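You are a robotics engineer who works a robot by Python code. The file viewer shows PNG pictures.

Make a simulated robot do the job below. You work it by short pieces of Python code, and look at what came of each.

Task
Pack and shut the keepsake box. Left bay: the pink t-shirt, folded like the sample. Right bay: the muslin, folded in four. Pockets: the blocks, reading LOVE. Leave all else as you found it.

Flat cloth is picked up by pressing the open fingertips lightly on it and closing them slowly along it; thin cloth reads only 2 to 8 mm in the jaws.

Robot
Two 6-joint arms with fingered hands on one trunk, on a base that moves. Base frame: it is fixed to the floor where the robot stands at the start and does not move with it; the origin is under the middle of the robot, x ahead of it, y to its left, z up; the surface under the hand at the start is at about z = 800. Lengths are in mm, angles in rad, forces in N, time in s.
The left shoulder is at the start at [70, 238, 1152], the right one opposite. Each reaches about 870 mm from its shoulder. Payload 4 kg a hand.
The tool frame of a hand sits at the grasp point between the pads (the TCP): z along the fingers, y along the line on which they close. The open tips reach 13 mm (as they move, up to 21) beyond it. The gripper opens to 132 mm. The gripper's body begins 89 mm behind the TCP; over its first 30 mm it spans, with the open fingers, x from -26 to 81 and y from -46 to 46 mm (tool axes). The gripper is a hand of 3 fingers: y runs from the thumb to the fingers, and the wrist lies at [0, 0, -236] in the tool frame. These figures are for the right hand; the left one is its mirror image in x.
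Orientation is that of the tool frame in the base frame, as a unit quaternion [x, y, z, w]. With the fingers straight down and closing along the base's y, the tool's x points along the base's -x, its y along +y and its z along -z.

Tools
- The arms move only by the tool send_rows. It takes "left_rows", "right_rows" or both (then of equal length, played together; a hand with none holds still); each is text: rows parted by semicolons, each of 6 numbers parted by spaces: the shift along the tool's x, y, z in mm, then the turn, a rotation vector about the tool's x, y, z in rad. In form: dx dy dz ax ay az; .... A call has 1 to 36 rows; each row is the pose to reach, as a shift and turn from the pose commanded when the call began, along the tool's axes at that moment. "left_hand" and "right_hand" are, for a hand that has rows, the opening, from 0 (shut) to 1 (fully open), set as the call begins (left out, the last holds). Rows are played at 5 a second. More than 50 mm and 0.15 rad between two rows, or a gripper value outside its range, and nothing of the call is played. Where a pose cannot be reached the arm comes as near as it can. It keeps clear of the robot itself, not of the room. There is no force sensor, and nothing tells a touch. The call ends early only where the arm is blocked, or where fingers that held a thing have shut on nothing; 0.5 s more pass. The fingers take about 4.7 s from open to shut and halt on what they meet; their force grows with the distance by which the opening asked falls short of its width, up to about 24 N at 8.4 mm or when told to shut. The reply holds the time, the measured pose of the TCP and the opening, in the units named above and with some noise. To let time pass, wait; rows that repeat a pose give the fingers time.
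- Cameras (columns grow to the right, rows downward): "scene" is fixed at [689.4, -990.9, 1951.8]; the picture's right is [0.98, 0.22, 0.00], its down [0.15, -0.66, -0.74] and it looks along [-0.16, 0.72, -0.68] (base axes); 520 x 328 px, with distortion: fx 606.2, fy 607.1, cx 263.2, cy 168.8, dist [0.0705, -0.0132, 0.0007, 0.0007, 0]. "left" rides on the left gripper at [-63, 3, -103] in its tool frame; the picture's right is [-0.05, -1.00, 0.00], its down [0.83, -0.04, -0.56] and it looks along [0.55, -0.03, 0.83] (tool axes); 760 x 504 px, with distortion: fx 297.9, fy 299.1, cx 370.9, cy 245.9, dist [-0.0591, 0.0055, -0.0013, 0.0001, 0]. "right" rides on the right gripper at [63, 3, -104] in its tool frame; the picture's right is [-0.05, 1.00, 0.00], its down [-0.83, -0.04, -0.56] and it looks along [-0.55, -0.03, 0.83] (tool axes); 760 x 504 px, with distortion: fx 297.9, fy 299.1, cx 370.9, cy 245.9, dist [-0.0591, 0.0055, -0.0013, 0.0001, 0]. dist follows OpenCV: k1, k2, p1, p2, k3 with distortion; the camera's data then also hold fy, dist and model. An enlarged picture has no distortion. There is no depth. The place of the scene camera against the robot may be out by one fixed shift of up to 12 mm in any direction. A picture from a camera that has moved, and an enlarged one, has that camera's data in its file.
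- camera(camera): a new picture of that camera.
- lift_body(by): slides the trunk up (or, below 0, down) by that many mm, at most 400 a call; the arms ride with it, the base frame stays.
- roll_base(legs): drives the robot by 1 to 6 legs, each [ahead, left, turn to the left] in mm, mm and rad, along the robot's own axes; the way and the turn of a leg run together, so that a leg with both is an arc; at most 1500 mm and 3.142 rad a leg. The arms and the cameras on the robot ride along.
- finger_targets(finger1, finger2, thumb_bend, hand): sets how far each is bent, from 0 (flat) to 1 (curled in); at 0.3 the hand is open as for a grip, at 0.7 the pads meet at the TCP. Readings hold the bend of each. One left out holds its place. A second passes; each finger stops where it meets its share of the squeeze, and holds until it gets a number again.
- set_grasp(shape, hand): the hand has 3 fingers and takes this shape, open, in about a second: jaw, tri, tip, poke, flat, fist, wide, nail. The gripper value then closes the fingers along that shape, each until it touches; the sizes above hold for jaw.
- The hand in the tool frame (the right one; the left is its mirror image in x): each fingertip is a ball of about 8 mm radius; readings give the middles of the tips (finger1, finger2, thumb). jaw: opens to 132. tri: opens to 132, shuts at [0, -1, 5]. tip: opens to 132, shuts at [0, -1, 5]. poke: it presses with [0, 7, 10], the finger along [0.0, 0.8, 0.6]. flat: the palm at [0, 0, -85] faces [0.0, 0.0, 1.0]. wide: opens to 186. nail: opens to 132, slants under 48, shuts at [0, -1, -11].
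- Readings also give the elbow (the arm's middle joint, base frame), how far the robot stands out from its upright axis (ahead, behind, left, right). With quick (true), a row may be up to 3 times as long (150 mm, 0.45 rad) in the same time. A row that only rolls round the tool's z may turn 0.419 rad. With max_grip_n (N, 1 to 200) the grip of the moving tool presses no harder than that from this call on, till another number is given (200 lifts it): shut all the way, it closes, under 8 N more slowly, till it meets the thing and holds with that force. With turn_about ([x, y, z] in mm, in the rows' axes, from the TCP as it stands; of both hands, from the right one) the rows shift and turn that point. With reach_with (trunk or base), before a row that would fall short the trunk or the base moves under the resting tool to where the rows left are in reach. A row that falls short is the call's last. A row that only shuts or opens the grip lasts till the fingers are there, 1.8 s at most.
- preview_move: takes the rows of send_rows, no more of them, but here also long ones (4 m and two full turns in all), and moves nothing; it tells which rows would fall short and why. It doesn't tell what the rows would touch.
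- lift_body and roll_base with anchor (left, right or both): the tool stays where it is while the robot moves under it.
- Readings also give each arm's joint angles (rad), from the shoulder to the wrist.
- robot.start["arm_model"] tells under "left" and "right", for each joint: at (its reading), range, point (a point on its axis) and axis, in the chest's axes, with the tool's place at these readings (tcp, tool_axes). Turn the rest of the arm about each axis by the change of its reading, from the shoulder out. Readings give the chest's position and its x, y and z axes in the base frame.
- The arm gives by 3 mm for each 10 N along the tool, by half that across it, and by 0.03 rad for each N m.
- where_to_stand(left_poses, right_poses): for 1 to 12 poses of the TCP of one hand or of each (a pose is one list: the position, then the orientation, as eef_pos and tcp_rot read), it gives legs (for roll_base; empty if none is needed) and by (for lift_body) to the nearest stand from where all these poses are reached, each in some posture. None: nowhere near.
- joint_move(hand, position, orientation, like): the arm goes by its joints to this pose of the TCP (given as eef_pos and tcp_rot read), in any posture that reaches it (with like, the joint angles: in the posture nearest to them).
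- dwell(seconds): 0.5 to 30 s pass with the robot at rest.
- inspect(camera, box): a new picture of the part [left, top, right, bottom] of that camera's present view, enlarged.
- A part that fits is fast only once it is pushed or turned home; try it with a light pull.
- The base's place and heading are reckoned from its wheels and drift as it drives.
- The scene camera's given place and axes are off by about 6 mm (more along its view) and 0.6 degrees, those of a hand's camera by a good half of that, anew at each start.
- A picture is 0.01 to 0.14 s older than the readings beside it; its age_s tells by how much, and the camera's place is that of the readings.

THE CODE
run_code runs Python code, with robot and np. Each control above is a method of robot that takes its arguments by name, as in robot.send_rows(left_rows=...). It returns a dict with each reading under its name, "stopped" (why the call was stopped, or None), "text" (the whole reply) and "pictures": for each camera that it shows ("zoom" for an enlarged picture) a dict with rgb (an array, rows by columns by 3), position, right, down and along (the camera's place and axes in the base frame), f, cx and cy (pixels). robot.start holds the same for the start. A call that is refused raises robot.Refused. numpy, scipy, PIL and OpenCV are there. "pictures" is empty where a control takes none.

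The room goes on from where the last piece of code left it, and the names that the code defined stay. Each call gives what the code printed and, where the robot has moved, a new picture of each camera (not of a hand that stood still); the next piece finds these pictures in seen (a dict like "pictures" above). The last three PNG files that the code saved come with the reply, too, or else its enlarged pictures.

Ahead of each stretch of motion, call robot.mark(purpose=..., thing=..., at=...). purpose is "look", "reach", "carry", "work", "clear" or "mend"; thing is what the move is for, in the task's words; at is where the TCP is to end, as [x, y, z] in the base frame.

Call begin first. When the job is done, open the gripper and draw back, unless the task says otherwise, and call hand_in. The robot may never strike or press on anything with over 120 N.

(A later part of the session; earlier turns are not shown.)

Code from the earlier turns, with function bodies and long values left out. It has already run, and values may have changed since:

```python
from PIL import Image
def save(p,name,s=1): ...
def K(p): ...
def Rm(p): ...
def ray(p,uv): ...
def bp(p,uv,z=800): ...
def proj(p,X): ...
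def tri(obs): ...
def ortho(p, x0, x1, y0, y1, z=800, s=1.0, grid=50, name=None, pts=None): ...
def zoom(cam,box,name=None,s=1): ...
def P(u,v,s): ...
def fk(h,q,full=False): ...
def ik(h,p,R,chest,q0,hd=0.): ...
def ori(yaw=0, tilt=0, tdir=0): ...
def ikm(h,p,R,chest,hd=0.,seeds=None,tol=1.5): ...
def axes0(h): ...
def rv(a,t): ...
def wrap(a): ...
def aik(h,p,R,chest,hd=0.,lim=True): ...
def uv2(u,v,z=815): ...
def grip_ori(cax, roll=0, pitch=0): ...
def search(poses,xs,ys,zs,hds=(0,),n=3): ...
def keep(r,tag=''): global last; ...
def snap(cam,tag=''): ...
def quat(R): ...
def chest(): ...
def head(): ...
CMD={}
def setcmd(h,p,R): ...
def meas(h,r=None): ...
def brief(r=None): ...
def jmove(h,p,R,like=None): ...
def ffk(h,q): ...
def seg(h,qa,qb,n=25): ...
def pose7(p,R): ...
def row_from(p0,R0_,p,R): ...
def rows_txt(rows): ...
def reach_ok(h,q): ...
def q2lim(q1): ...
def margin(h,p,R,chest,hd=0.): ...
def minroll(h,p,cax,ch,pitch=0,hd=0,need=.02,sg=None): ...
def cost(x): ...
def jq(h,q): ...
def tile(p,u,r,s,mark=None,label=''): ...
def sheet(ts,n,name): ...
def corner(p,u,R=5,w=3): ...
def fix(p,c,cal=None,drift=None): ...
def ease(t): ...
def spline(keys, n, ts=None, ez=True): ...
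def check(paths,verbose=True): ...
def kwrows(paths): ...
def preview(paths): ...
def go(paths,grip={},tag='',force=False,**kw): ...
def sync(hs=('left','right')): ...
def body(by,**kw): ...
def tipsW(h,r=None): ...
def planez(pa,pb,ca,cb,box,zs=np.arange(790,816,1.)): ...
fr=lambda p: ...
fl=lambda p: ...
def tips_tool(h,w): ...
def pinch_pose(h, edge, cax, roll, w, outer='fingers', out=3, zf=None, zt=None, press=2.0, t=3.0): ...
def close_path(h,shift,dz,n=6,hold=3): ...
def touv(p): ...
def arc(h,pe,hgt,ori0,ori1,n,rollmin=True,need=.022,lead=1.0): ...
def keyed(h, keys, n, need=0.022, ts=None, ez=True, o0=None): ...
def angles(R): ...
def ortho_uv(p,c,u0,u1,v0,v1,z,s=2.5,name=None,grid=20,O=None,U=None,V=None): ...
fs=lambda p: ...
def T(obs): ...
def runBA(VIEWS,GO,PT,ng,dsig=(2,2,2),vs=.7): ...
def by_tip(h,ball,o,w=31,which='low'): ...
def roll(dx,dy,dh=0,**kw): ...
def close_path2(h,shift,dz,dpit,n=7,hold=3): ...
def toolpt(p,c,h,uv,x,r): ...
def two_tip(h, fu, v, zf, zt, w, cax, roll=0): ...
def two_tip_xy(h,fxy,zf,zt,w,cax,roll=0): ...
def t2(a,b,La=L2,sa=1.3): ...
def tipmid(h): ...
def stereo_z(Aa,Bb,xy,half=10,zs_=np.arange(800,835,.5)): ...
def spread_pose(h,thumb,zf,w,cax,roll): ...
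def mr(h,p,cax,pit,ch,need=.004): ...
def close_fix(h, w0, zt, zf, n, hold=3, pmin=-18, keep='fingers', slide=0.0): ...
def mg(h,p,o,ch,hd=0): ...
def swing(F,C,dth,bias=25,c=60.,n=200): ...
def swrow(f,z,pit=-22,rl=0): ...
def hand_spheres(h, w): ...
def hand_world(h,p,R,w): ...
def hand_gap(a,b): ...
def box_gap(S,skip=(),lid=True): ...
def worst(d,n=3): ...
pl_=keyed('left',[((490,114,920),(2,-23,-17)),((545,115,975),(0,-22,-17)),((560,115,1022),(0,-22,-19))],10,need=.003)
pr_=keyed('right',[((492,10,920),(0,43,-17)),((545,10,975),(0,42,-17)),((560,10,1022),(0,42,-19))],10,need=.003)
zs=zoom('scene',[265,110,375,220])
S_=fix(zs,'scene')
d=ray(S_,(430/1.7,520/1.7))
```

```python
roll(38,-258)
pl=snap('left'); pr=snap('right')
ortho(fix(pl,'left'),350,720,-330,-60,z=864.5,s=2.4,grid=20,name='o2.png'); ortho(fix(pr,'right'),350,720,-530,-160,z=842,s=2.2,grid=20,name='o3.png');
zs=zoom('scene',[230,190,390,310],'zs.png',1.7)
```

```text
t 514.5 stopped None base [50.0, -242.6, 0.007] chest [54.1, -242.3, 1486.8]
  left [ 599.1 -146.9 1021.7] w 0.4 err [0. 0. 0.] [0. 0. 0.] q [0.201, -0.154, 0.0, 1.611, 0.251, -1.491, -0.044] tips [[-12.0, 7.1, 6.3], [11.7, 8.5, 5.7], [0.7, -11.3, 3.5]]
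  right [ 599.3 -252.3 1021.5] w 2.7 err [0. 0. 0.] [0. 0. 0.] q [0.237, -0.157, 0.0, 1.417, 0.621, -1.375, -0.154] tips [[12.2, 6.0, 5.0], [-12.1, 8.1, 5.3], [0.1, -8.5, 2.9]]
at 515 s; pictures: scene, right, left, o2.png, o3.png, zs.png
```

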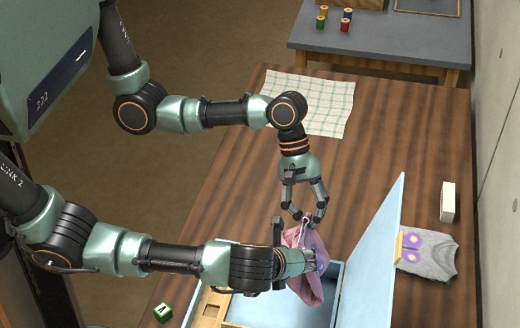

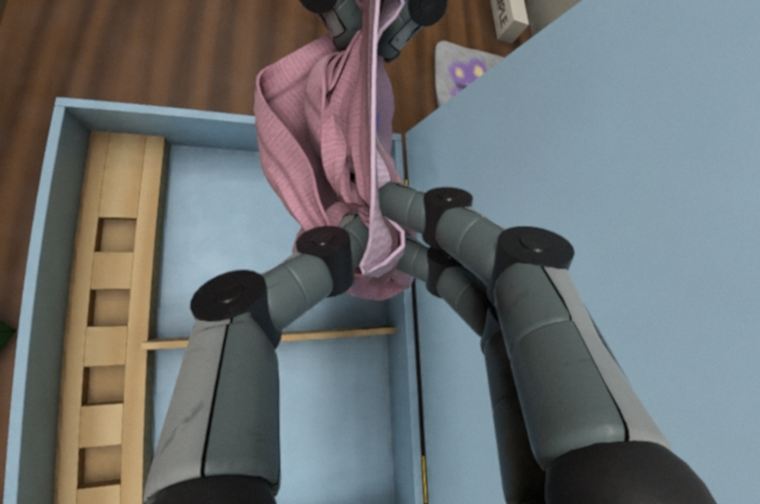

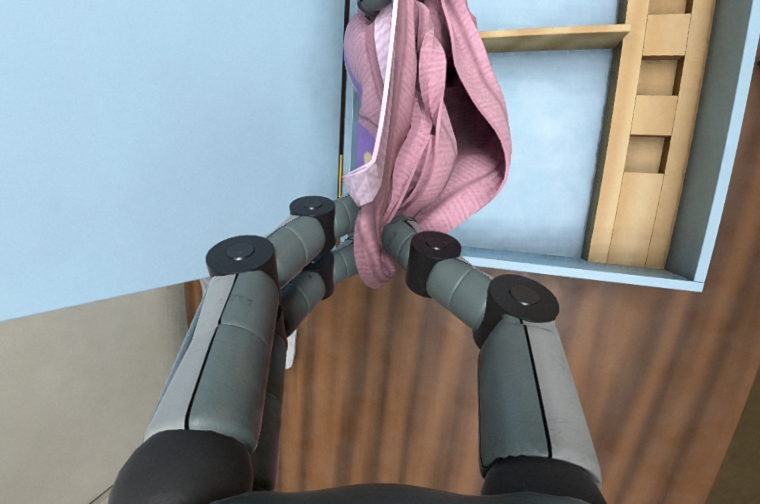

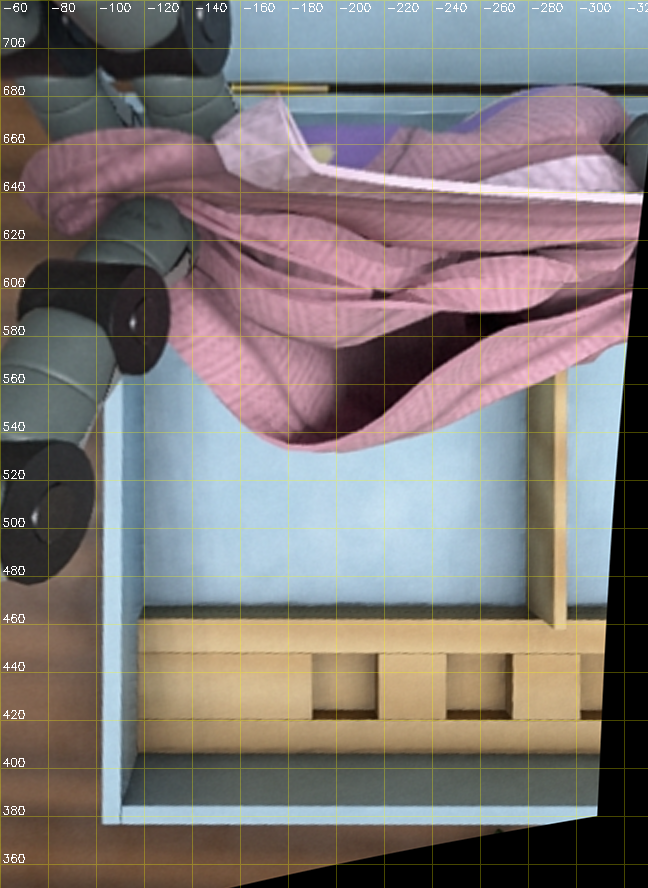

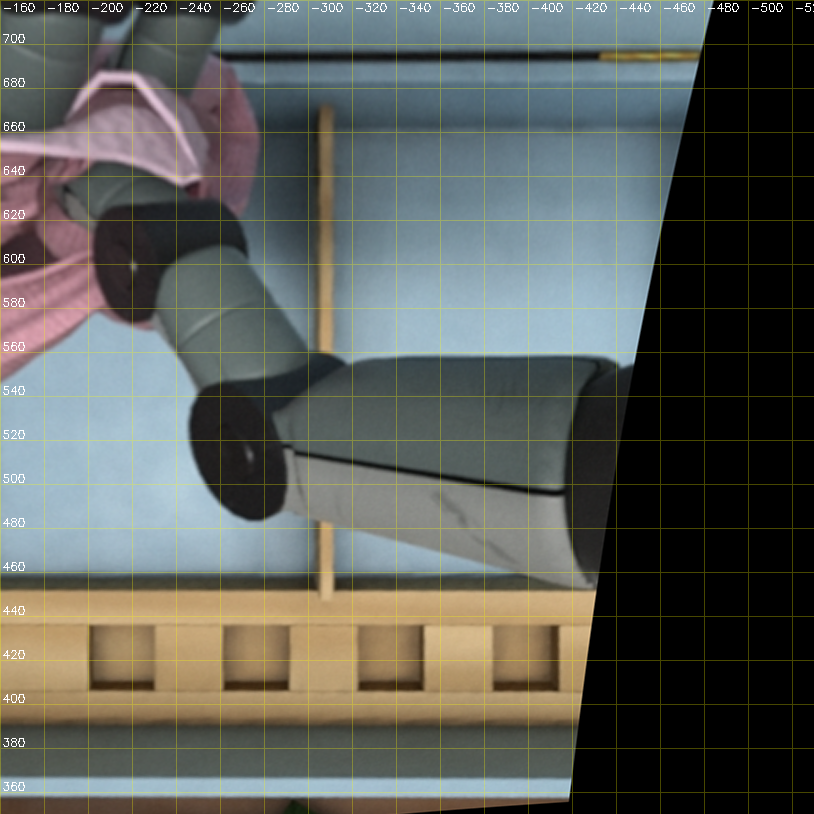

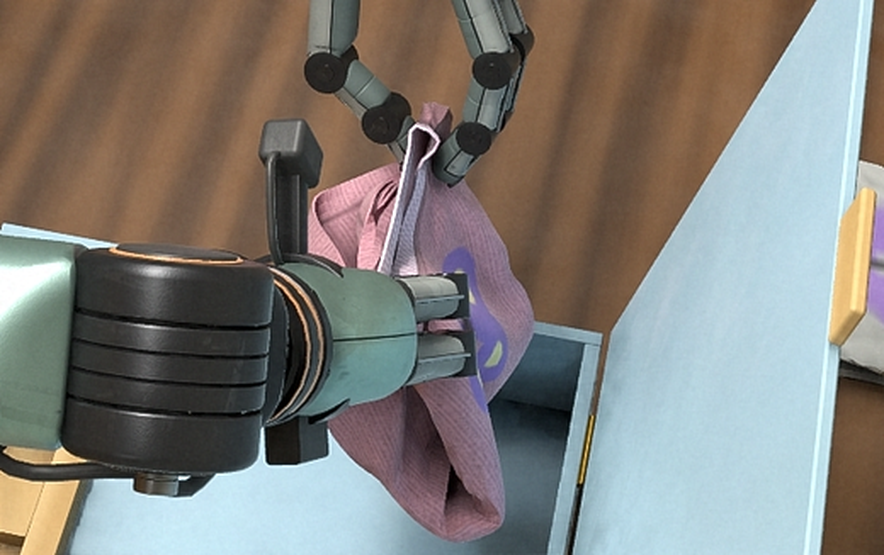

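```python
BOX=dict(left=((375,681),(-110.5,-103),(801,864.5)),right=((375,681),(-511,-503),(801,864.5)),front=((375,383),(-511,-103),(801,864.5)),back=((673,681),(-511,-103),(801,864.5)),
         div=((443,674),(-310,-303),(801,842)),rail=((383,445),(-511,-103),(801,822)),floor=((375,681),(-511,-103),(795,807)),table=((262,975),(-589,763),(700,801.3)))
path=[(599,975),(597,940),(575,924),(548,902),(529,874)]
pl_=keyed('left',[((x,-151,z),(0,-21,-18)) for x,z in path],14,need=.003)
pr_=keyed('right',[((x,-255,z),(0,41,-18)) for x,z in path],14,need=.003)
for h,pa in (('left',pl_),('right',pr_)): print(h,min((worst(box_gap(hand_world(h,p,R,3)),1)[0][::-1] for p,R in pa)))
go({'left':pl_,'right':pr_},tag='lay in bay 1')
zs=zoom('scene',[240,215,370,325],'zs.png',1.7)
```

```text
left extra roll [1. 2. 2. 2. 2. 1. 1. 1. 1. 1. 1. 1. 0. 0.]
left (22.3, 'left')
right (39.8, 'div')
left n 14 min margin 0.004 at 13 step 18.6 0.011
right n 14 min margin 0.007 at 2 step 18.5 0.015
t 517.9 stopped None base [49.9, -242.5, 0.007] chest [53.2, -241.7, 1486.8]
  left [ 529.  -150.3  873.9] w 0.4 err [ 0.   0.7 -0.1] [-3.  0. -4.] q [0.014, -0.15, 0.0, 1.372, 0.255, -1.1, -0.169] tips [[-12.0, 7.1, 6.3], [11.7, 8.5, 5.7], [0.7, -11.3, 3.5]]
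  right [ 529.  -254.7  874.3] w 2.7 err [0.  0.3 0.3] [ 0. -5. -1.] q [0.101, -0.143, 0.0, 1.136, 0.679, -1.051, -0.415] tips [[12.2, 6.0, 5.0], [-12.1, 8.1, 5.3], [0.1, -8.5, 2.9]]
at 518 s; pictures: scene, right, left, zs.png
```

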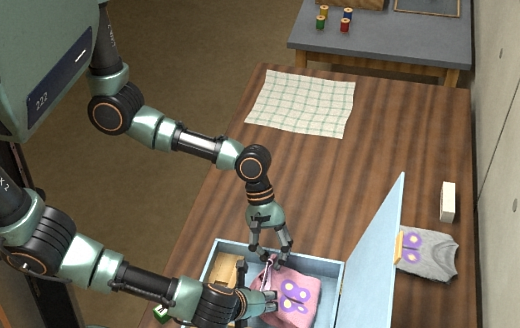

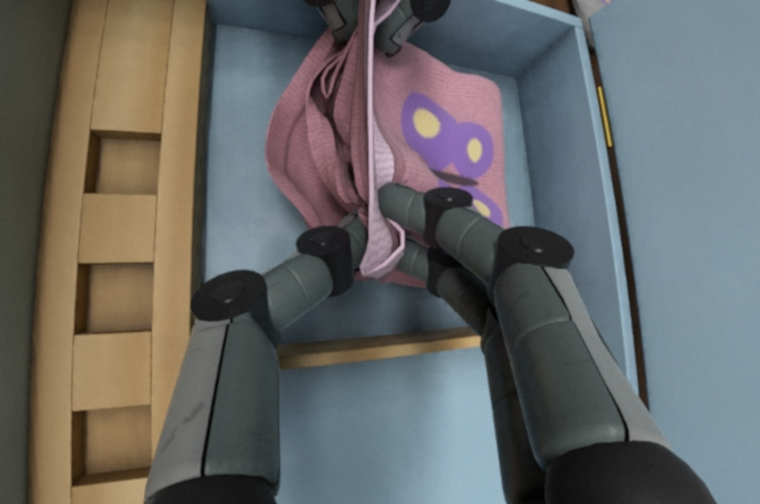

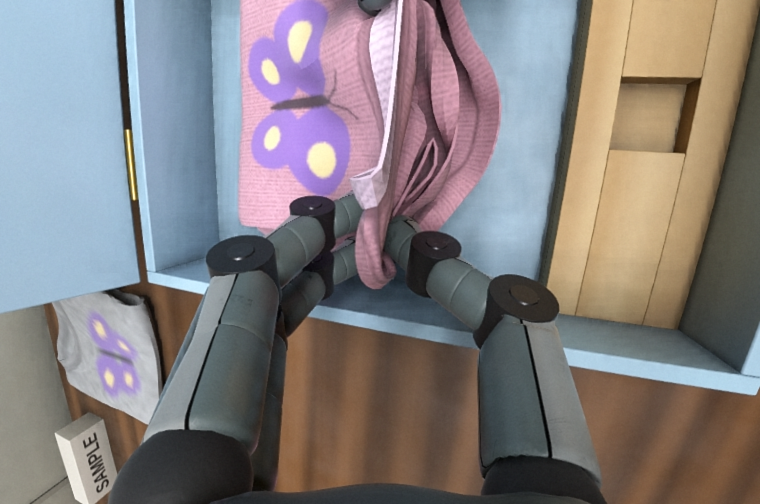

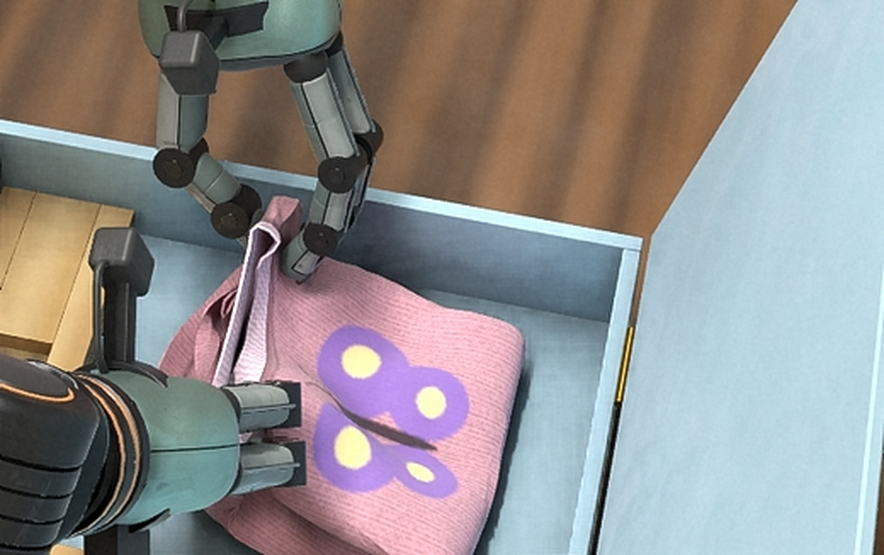

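```python
pl_=keyed('left',[((519,-152,852),(0,-21,-20)),((513,-152,832),(0,-21,-22))],5,need=.003)
pr_=keyed('right',[((519,-256,853),(0,40,-20)),((513,-257,834),(0,40,-21))],5,need=.003)
for h,pa in (('left',pl_),('right',pr_)): print(h,[worst(box_gap(hand_world(h,*pa[-1],w_)),2) for w_ in (3,28)])
go({'left':pl_,'right':pr_},tag='lay in bay 2')
pl=snap('left'); pr=snap('right')
ortho(fix(pl,'left'),430,690,-310,-90,z=822,s=3,grid=20,name='o2.png'); ortho(fix(pr,'right'),430,690,-330,-110,z=822,s=3,grid=20,name='o3.png');
zs=zoom('scene',[240,235,350,328],'zs.png',1.7)
```

```text
left [[('left', 7.2), ('floor', 8.8)], [('floor', 4.1), ('left', 7.9)]]
right [[('div', 7.1), ('floor', 11.3)], [('div', 5.7), ('floor', 7.1)]]
left n 5 min margin 0.004 at 0 step 11.9 0.018
right n 5 min margin 0.021 at 1 step 11.4 0.017
t 519.6 stopped None base [49.9, -242.5, 0.007] chest [52.6, -241.6, 1486.9]
  left [ 512.9 -151.4  832.5] w 0.4 err [-0.1  0.6  0.5] [-0. -2.  1.] q [-0.03, -0.143, 0.0, 1.264, 0.307, -0.887, -0.26] tips [[-12.0, 7.1, 6.3], [11.7, 8.5, 5.7], [0.7, -11.3, 3.5]]
  right [ 513.1 -256.8  834. ] w 2.7 err [0.1 0.2 0. ] [-0.  3.  2.] q [0.096, -0.134, 0.0, 0.997, 0.75, -0.908, -0.562] tips [[12.2, 6.0, 5.0], [-12.1, 8.1, 5.3], [0.1, -8.5, 2.9]]
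at 520 s; pictures: scene, right, left, o2.png, o3.png, zs.png
```

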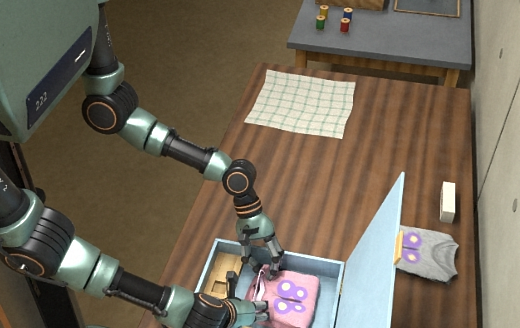

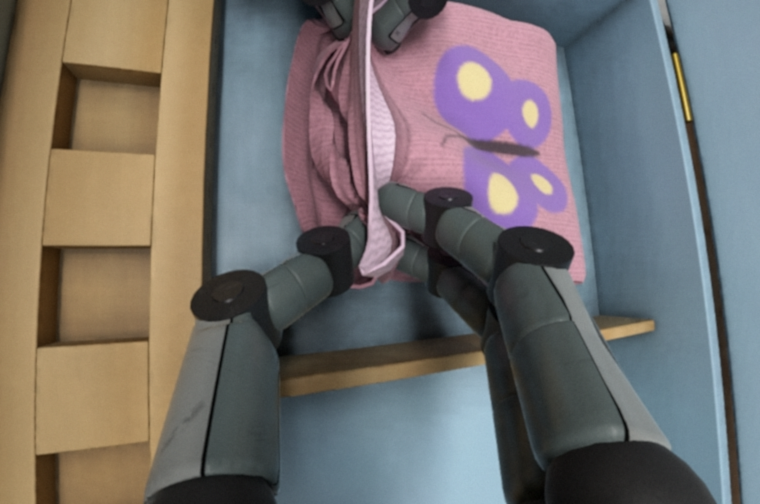

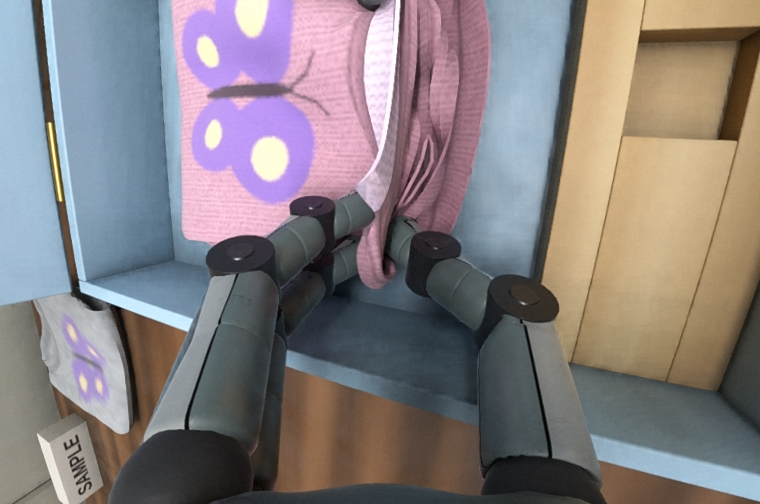

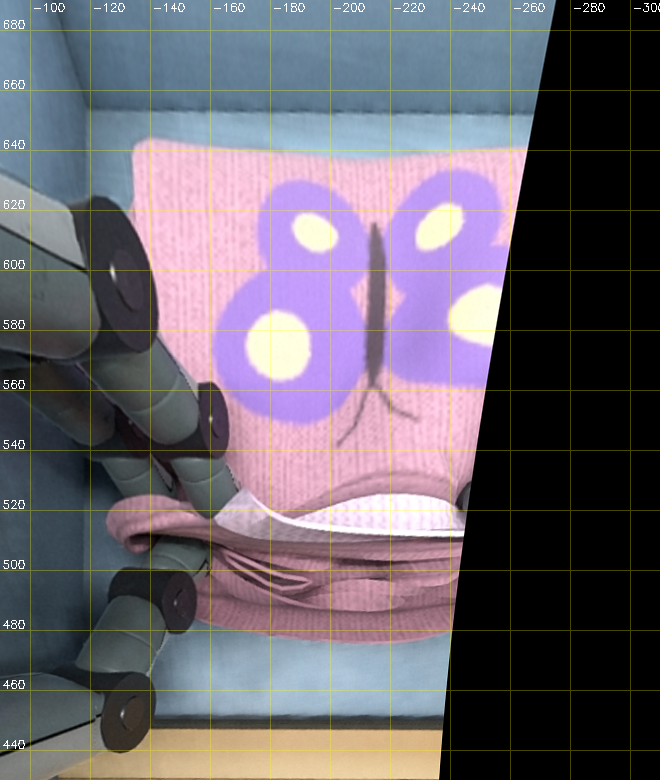

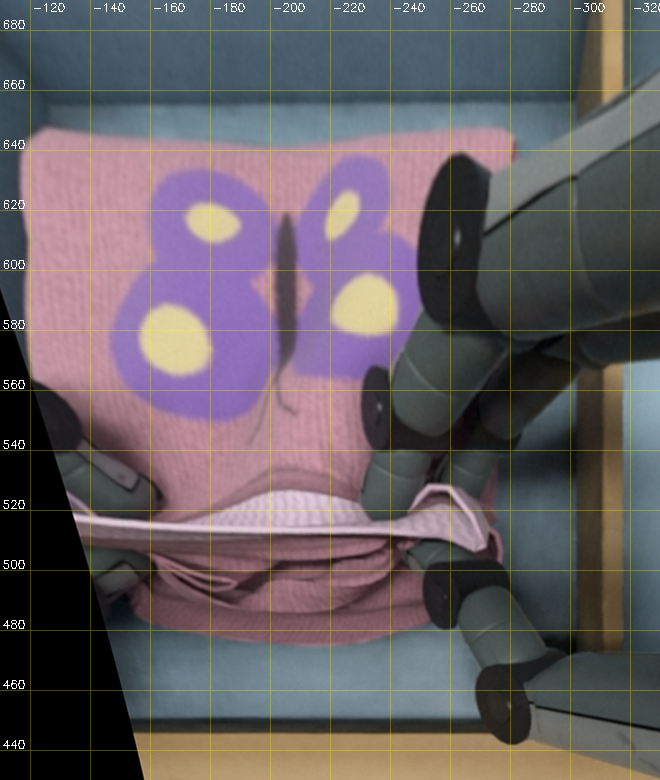

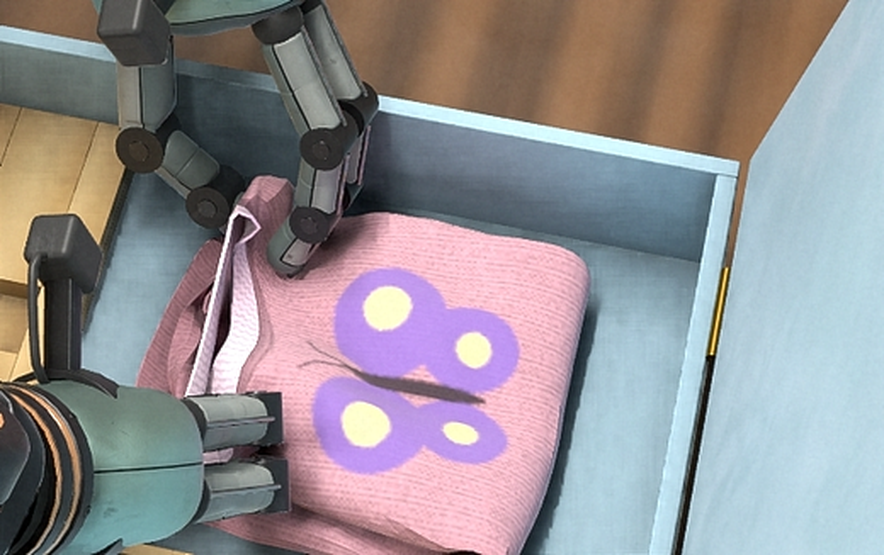

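```python
robot.mark(purpose='clear',thing='pink t-shirt',at=[455,-140,930])
out={}
for h,y,rl,dy in (('left',-152,-21,1),('right',-257,40,-1)):
    p,R=CMD[h]; o=angles(R)
    a=[(p+np.array([-2.2*i,0,1.1*i]),grip_ori(0,o[1],o[2]+1.2*i)) for i in range(1,6)]
    kc=CMD[h]; CMD[h]=a[-1]
    a+=keyed(h,[((484,y,p[2]+10),(0,rl,-11)),((462,y,p[2]+20),(0,rl,-8)),((452,y+dy*8,890),(0,rl,-8)),((455,y+dy*25,945),(0,rl-(0 if h=='left' else 6),-8))],10,need=.003); CMD[h]=kc
    out[h]=a; print(h,[worst(box_gap(hand_world(h,q,Rq,30)),1)[0] for q,Rq in a])
go(out,{'left':30,'right':30},tag='release packet')
pl=snap('left'); pr=snap('right')
ortho(fix(pl,'left'),430,690,-320,-90,z=826,s=3,grid=20,name='o2.png'); ortho(fix(pr,'right'),430,690,-330,-100,z=826,s=3,grid=20,name='o3.png');
zs=zoom('scene',[240,235,350,328],'zs.png',1.7)
```

```text
left extra roll [0. 1. 1. 2. 2. 2. 2. 1. 0. 0.]
left [('floor', 5.3), ('floor', 6.9), ('floor', 8.4), ('left', 9.3), ('left', 9.5), ('left', 9.3), ('left', 9.4), ('rail', 8.0), ('left', 12.0), ('left', 17.6), ('left', 22.9), ('left', 34.4), ('left', 47.6), ('left', 58.9), ('left', 66.8)]
right extra roll [0. 0. 0. 0. 1. 1. 2. 2. 3. 4.]
right [('div', 6.8), ('div', 8.1), ('div', 9.6), ('div', 11.3), ('div', 13.0), ('div', 15.3), ('rail', 14.1), ('rail', 10.5), ('front', 18.9), ('front', 29.2), ('front', 43.1), ('front', 54.6), ('front', 65.2), ('front', 73.9), ('front', 79.7)]
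left n 15 min margin 0.01 at 4 step 23.0 0.04
right n 15 min margin 0.007 at 13 step 22.7 0.04
t 523.1 stopped None base [49.9, -242.5, 0.007] chest [52.8, -241.7, 1486.8]
  left [ 454.7 -126.5  944.6] w 30.8 err [-0.3  0.5 -0.4] [-4. -1.  1.] q [-0.14, -0.136, 0.0, 1.792, 0.239, -1.522, -0.052] tips [[-11.5, 22.7, 5.2], [11.6, 22.5, 5.4], [-0.1, -24.2, 3.8]]
  right [ 455.1 -281.8  945.4] w 29.6 err [0.1 0.2 0.4] [-2.  1.  2.] q [-0.119, -0.161, 0.0, 1.663, 0.508, -1.447, -0.113] tips [[10.9, 23.4, 4.5], [-12.5, 22.8, 4.5], [-0.3, -24.0, 4.7]]
at 523 s; pictures: scene, right, left, o2.png, o3.png, zs.png
```

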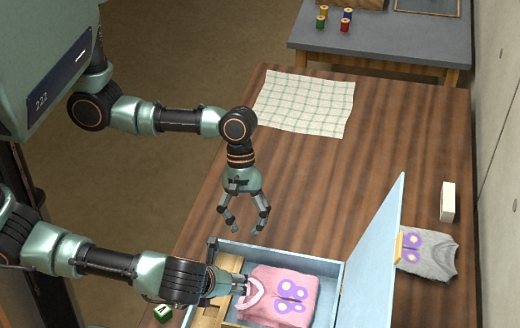

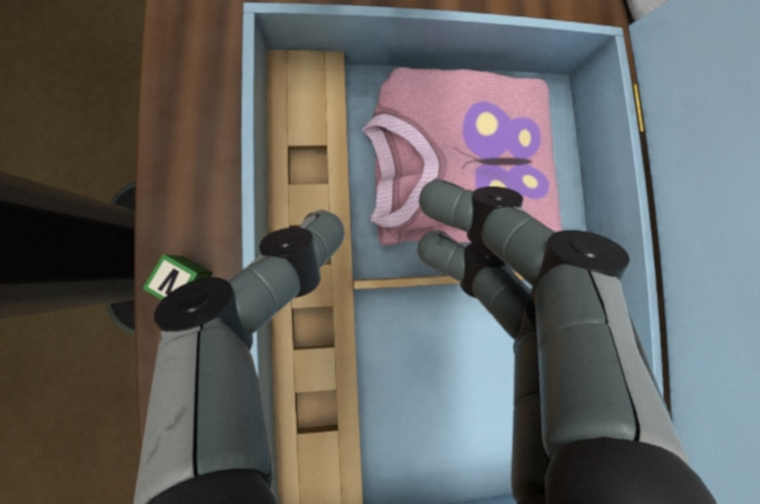

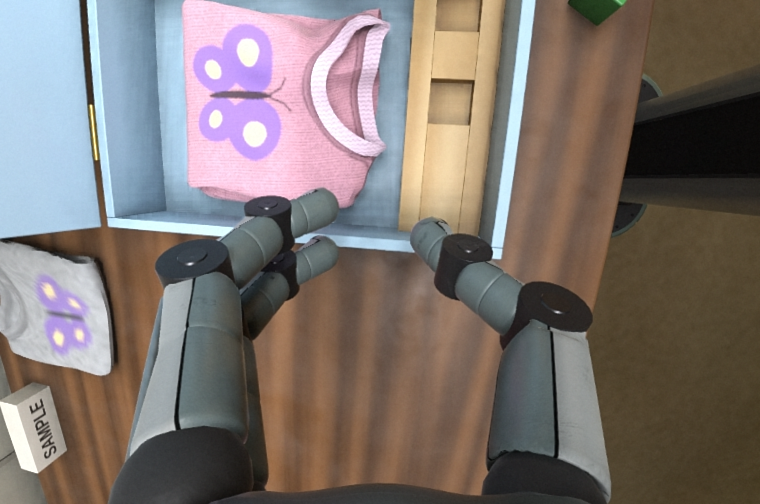

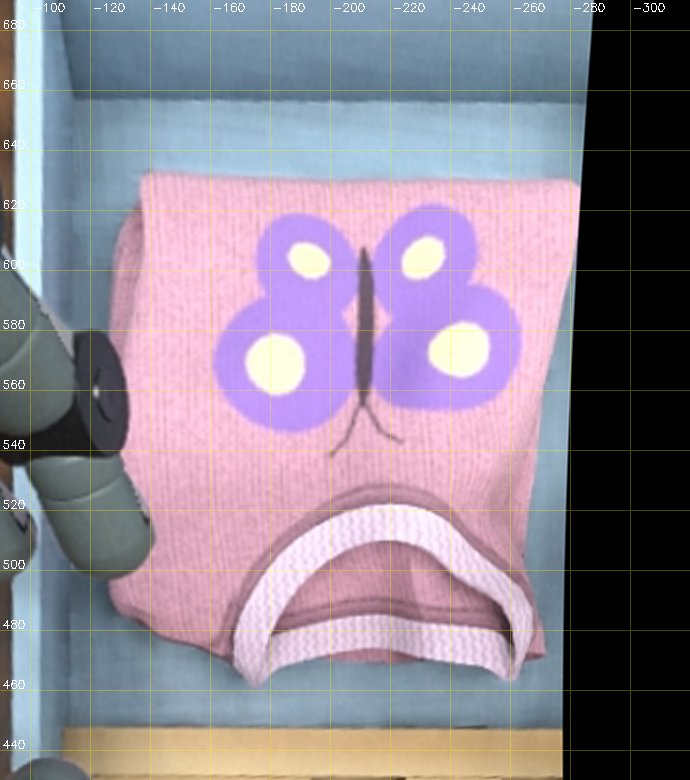

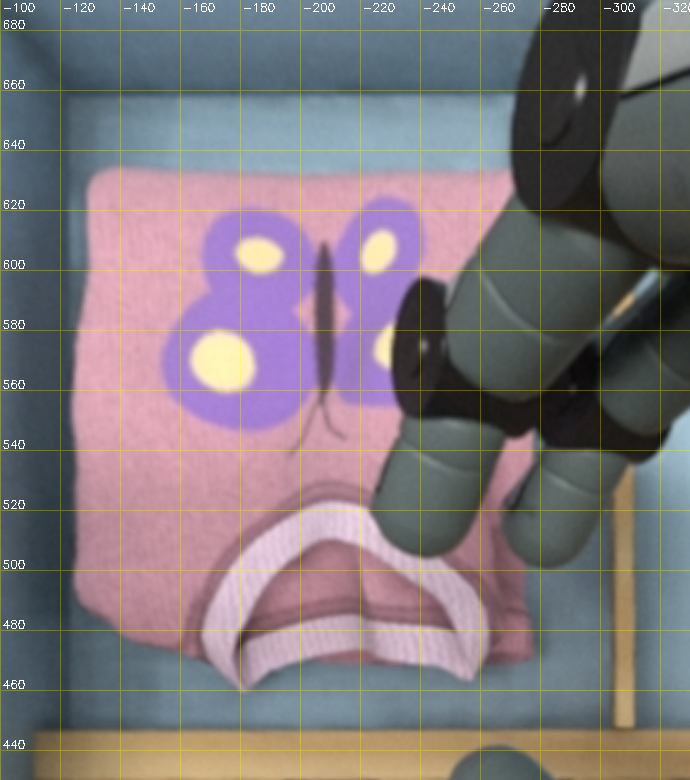

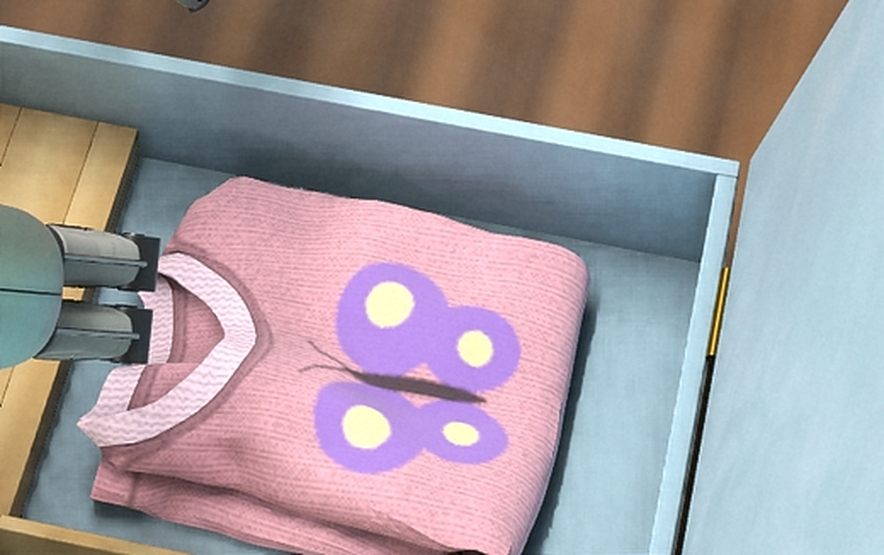

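```python
zl=zoom('left',[160,0,420,230],'zl.png',1.3); zr=zoom('right',[340,45,590,265],'zr.png',1.3)
ortho(fix(pl,'left'),730,960,-80,120,z=815,s=3,grid=20,name='o2.png');
A_=fix(pl,'left');B_=fix(pr,'right')
for xy in [(570,-178),(605,-190),(515,-210),(590,-208),(475,-215),(500,-170)]:
    print(xy,stereo_z(A_,B_,xy,half=12,zs_=np.arange(805,860,.5)))
```

```text
(570, -178) (838.5, 0.98)
(605, -190) (836.5, 0.85)
(515, -210) (836.0, 0.93)
(590, -208) (832.5, 0.91)
(475, -215) (825.0, 0.89)
(500, -170) (830.0, 0.95)
at 523 s; pictures: zl.png, zr.png, o2.png
```

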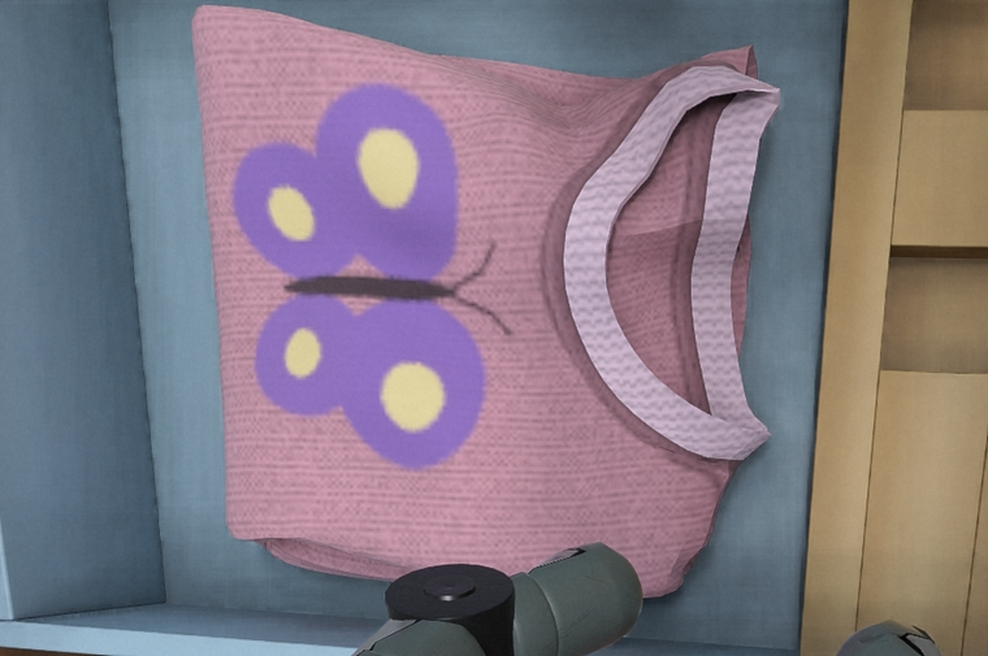

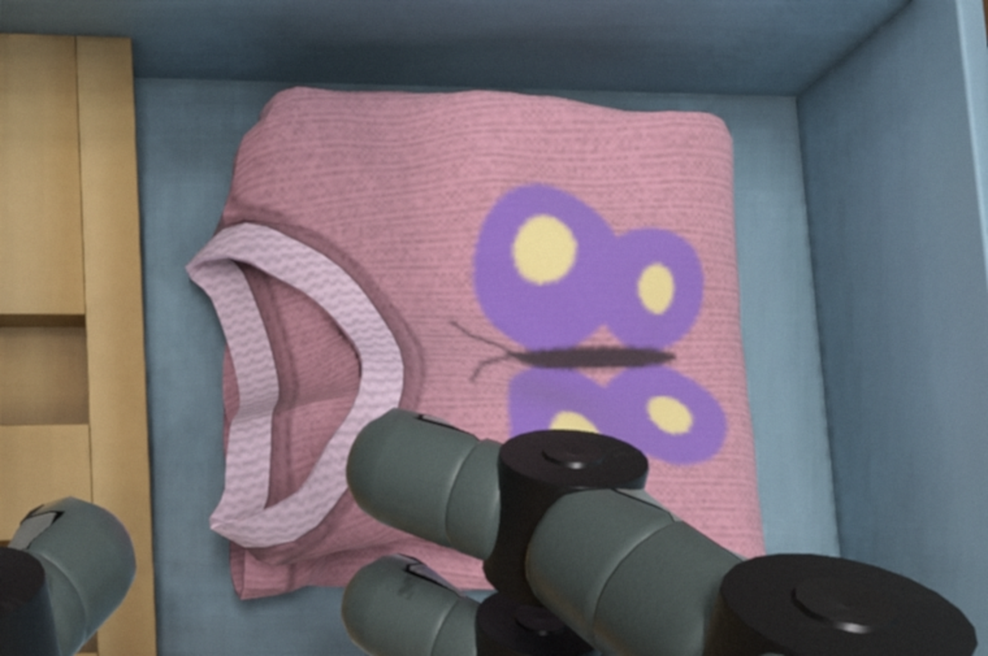

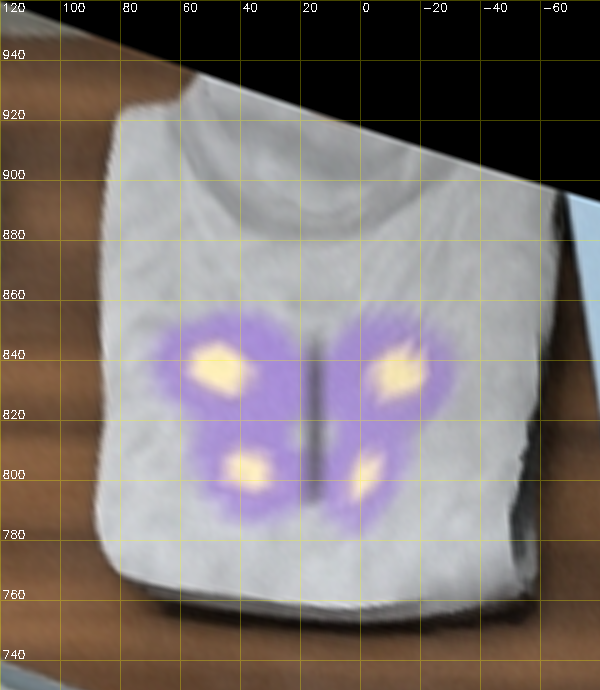

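```python
robot.mark(purpose='reach',thing='muslin',at=[598,427,817])
roll(-10,800)
c=chest(); print(c)
pl_=keyed('left',[((596,700,962),(0,-12,-4))],8,need=.003); pr_=keyed('right',[((592,428,962),(0,12,-4))],8,need=.003)
go({'left':pl_,'right':pr_},{'left':25,'right':25},tag='over muslin far corners')
body(-88)
pl=snap('left'); pr=snap('right'); zs=zoom('scene',[235,55,375,150])
ortho(fix(pl,'left'),500,660,600,760,z=802,s=4,grid=20,name='o2.png'); ortho(fix(pr,'right'),500,660,370,530,z=802,s=4,grid=20,name='o3.png');
ortho(fix(zs,'scene'),270,660,380,760,z=802,s=2,grid=50,name='o1.png');
```

```text
t 527.5 stopped None base [35.1, 557.2, 0.008] chest [36.0, 557.6, 1486.8]
  left [437.5 677.  945.4] w 30.8 err [0. 0. 0.] [0. 0. 0.] q [-0.138, -0.138, 0.0, 1.792, 0.236, -1.527, -0.051] tips [[-11.5, 22.7, 5.2], [11.6, 22.5, 5.4], [-0.1, -24.2, 3.8]]
  right [438.7 521.6 945.1] w 29.6 err [0. 0. 0.] [0. 0. 0.] q [-0.119, -0.161, 0.0, 1.663, 0.508, -1.447, -0.113] tips [[10.9, 23.4, 4.5], [-12.5, 22.8, 4.5], [-0.3, -24.0, 4.7]]
[  36.   557.6 1486.8]
right extra roll [1. 1. 1. 0. 0. 0. 0. 0.]
left n 8 min margin 0.03 at 0 step 26.5 0.028
right n 8 min margin 0.01 at 0 step 29.7 0.079
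t 529.7 stopped None base [35.1, 557.3, 0.008] chest [38.1, 559.7, 1486.8]
  left [595.9 701.3 962.1] w 23.4 err [-0.1  1.3  0.1] [ 1. -0. -4.] q [0.426, -0.115, 0.0, 1.19, 0.101, -1.541, 0.021] tips [[-12.4, 20.9, 6.3], [11.9, 20.7, 5.6], [0.0, -20.8, 3.6]]
  right [591.7 429.3 961.8] w 25.0 err [-0.3  1.3 -0.2] [0. 4. 2.] q [0.398, -0.115, 0.0, 1.232, 0.101, -1.552, 0.044] tips [[11.4, 18.9, 4.8], [-11.8, 19.8, 4.9], [-0.6, -20.7, 3.5]]
t 531.3 stopped None base [35.1, 557.3, 0.008] chest [37.6, 559.7, 1399.4]
  left [595.7 701.4 875.2] w 23.4 err [0. 0. 0.] [0. 0. 0.] q [0.426, -0.115, 0.0, 1.192, 0.101, -1.541, 0.021] tips [[-12.4, 20.9, 6.3], [11.9, 20.7, 5.6], [0.0, -20.8, 3.6]]
  right [592.  429.1 874.6] w 25.0 err [0. 0. 0.] [0. 0. 0.] q [0.398, -0.113, 0.0, 1.23, 0.103, -1.55, 0.044] tips [[11.4, 18.9, 4.8], [-11.8, 19.8, 4.9], [-0.6, -20.7, 3.5]]
at 531 s; pictures: scene, right, left, o2.png, o3.png, o1.png
```

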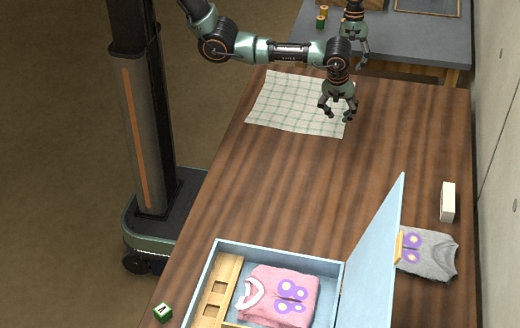

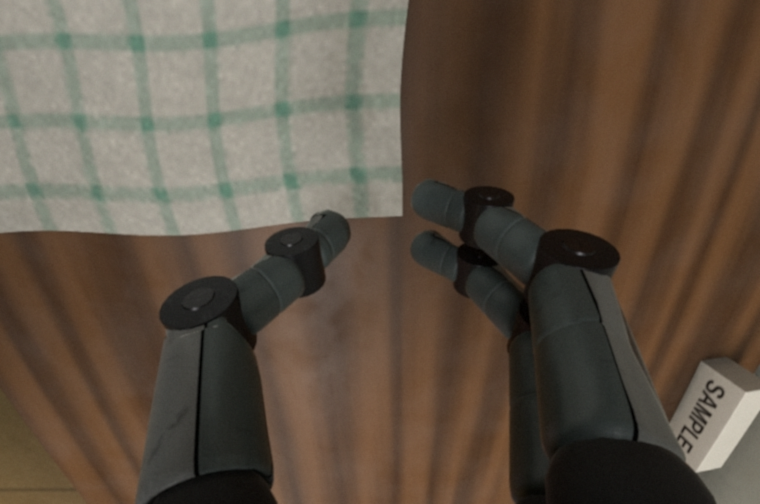

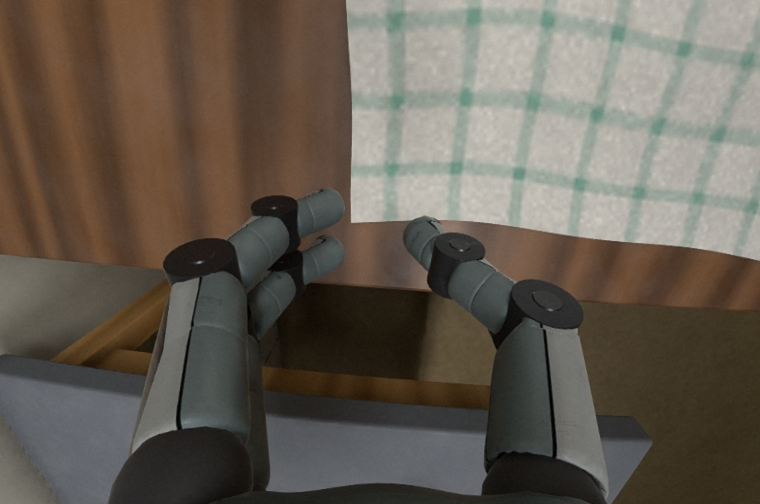

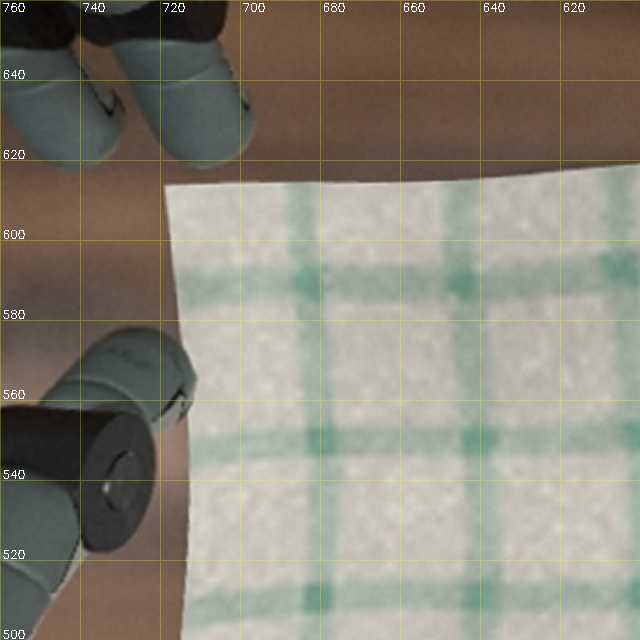

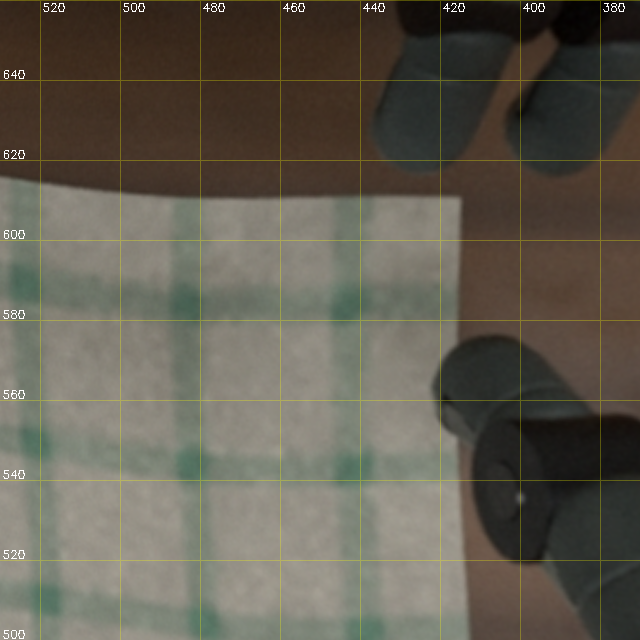

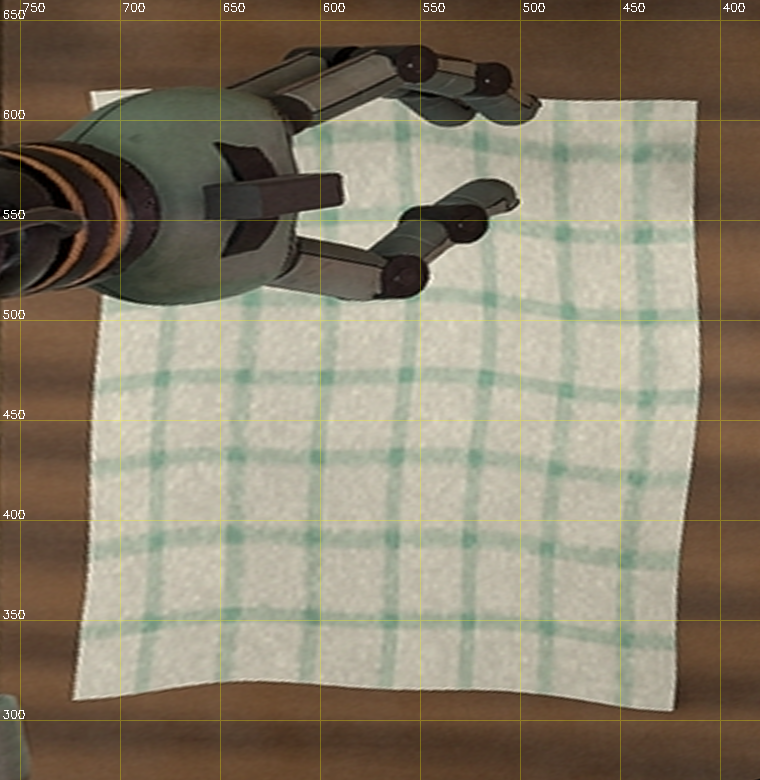

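```python
brief()
sc=snap('scene'); save(sc,'sc.png',2)
pl=snap('left'); pr=snap('right')
a=np.hstack([pl['rgb'],pr['rgb']]); Image.fromarray(a).save('h.png')
o1=ortho(fix(pl,'left'),280,680,380,780,z=802,s=1.8,grid=50); o2=ortho(fix(pr,'right'),280,680,380,780,z=802,s=1.8,grid=50)
Image.fromarray(np.hstack([o1,o2])).save('o.png')
```

```text
t 531.3 stopped None base [35.1, 557.3, 0.008] chest [37.6, 559.7, 1399.4]
  left [595.7 701.4 875.2] w 23.4 err [0. 0. 0.] [0. 0. 0.] q [0.426, -0.115, 0.0, 1.192, 0.101, -1.541, 0.021] tips [[-12.4, 20.9, 6.3], [11.9, 20.7, 5.6], [0.0, -20.8, 3.6]]
  right [592.  429.1 874.6] w 25.0 err [0. 0. 0.] [0. 0. 0.] q [0.398, -0.113, 0.0, 1.23, 0.103, -1.55, 0.044] tips [[11.4, 18.9, 4.8], [-11.8, 19.8, 4.9], [-0.6, -20.7, 3.5]]
at 531 s; pictures: sc.png, h.png, o.png
```

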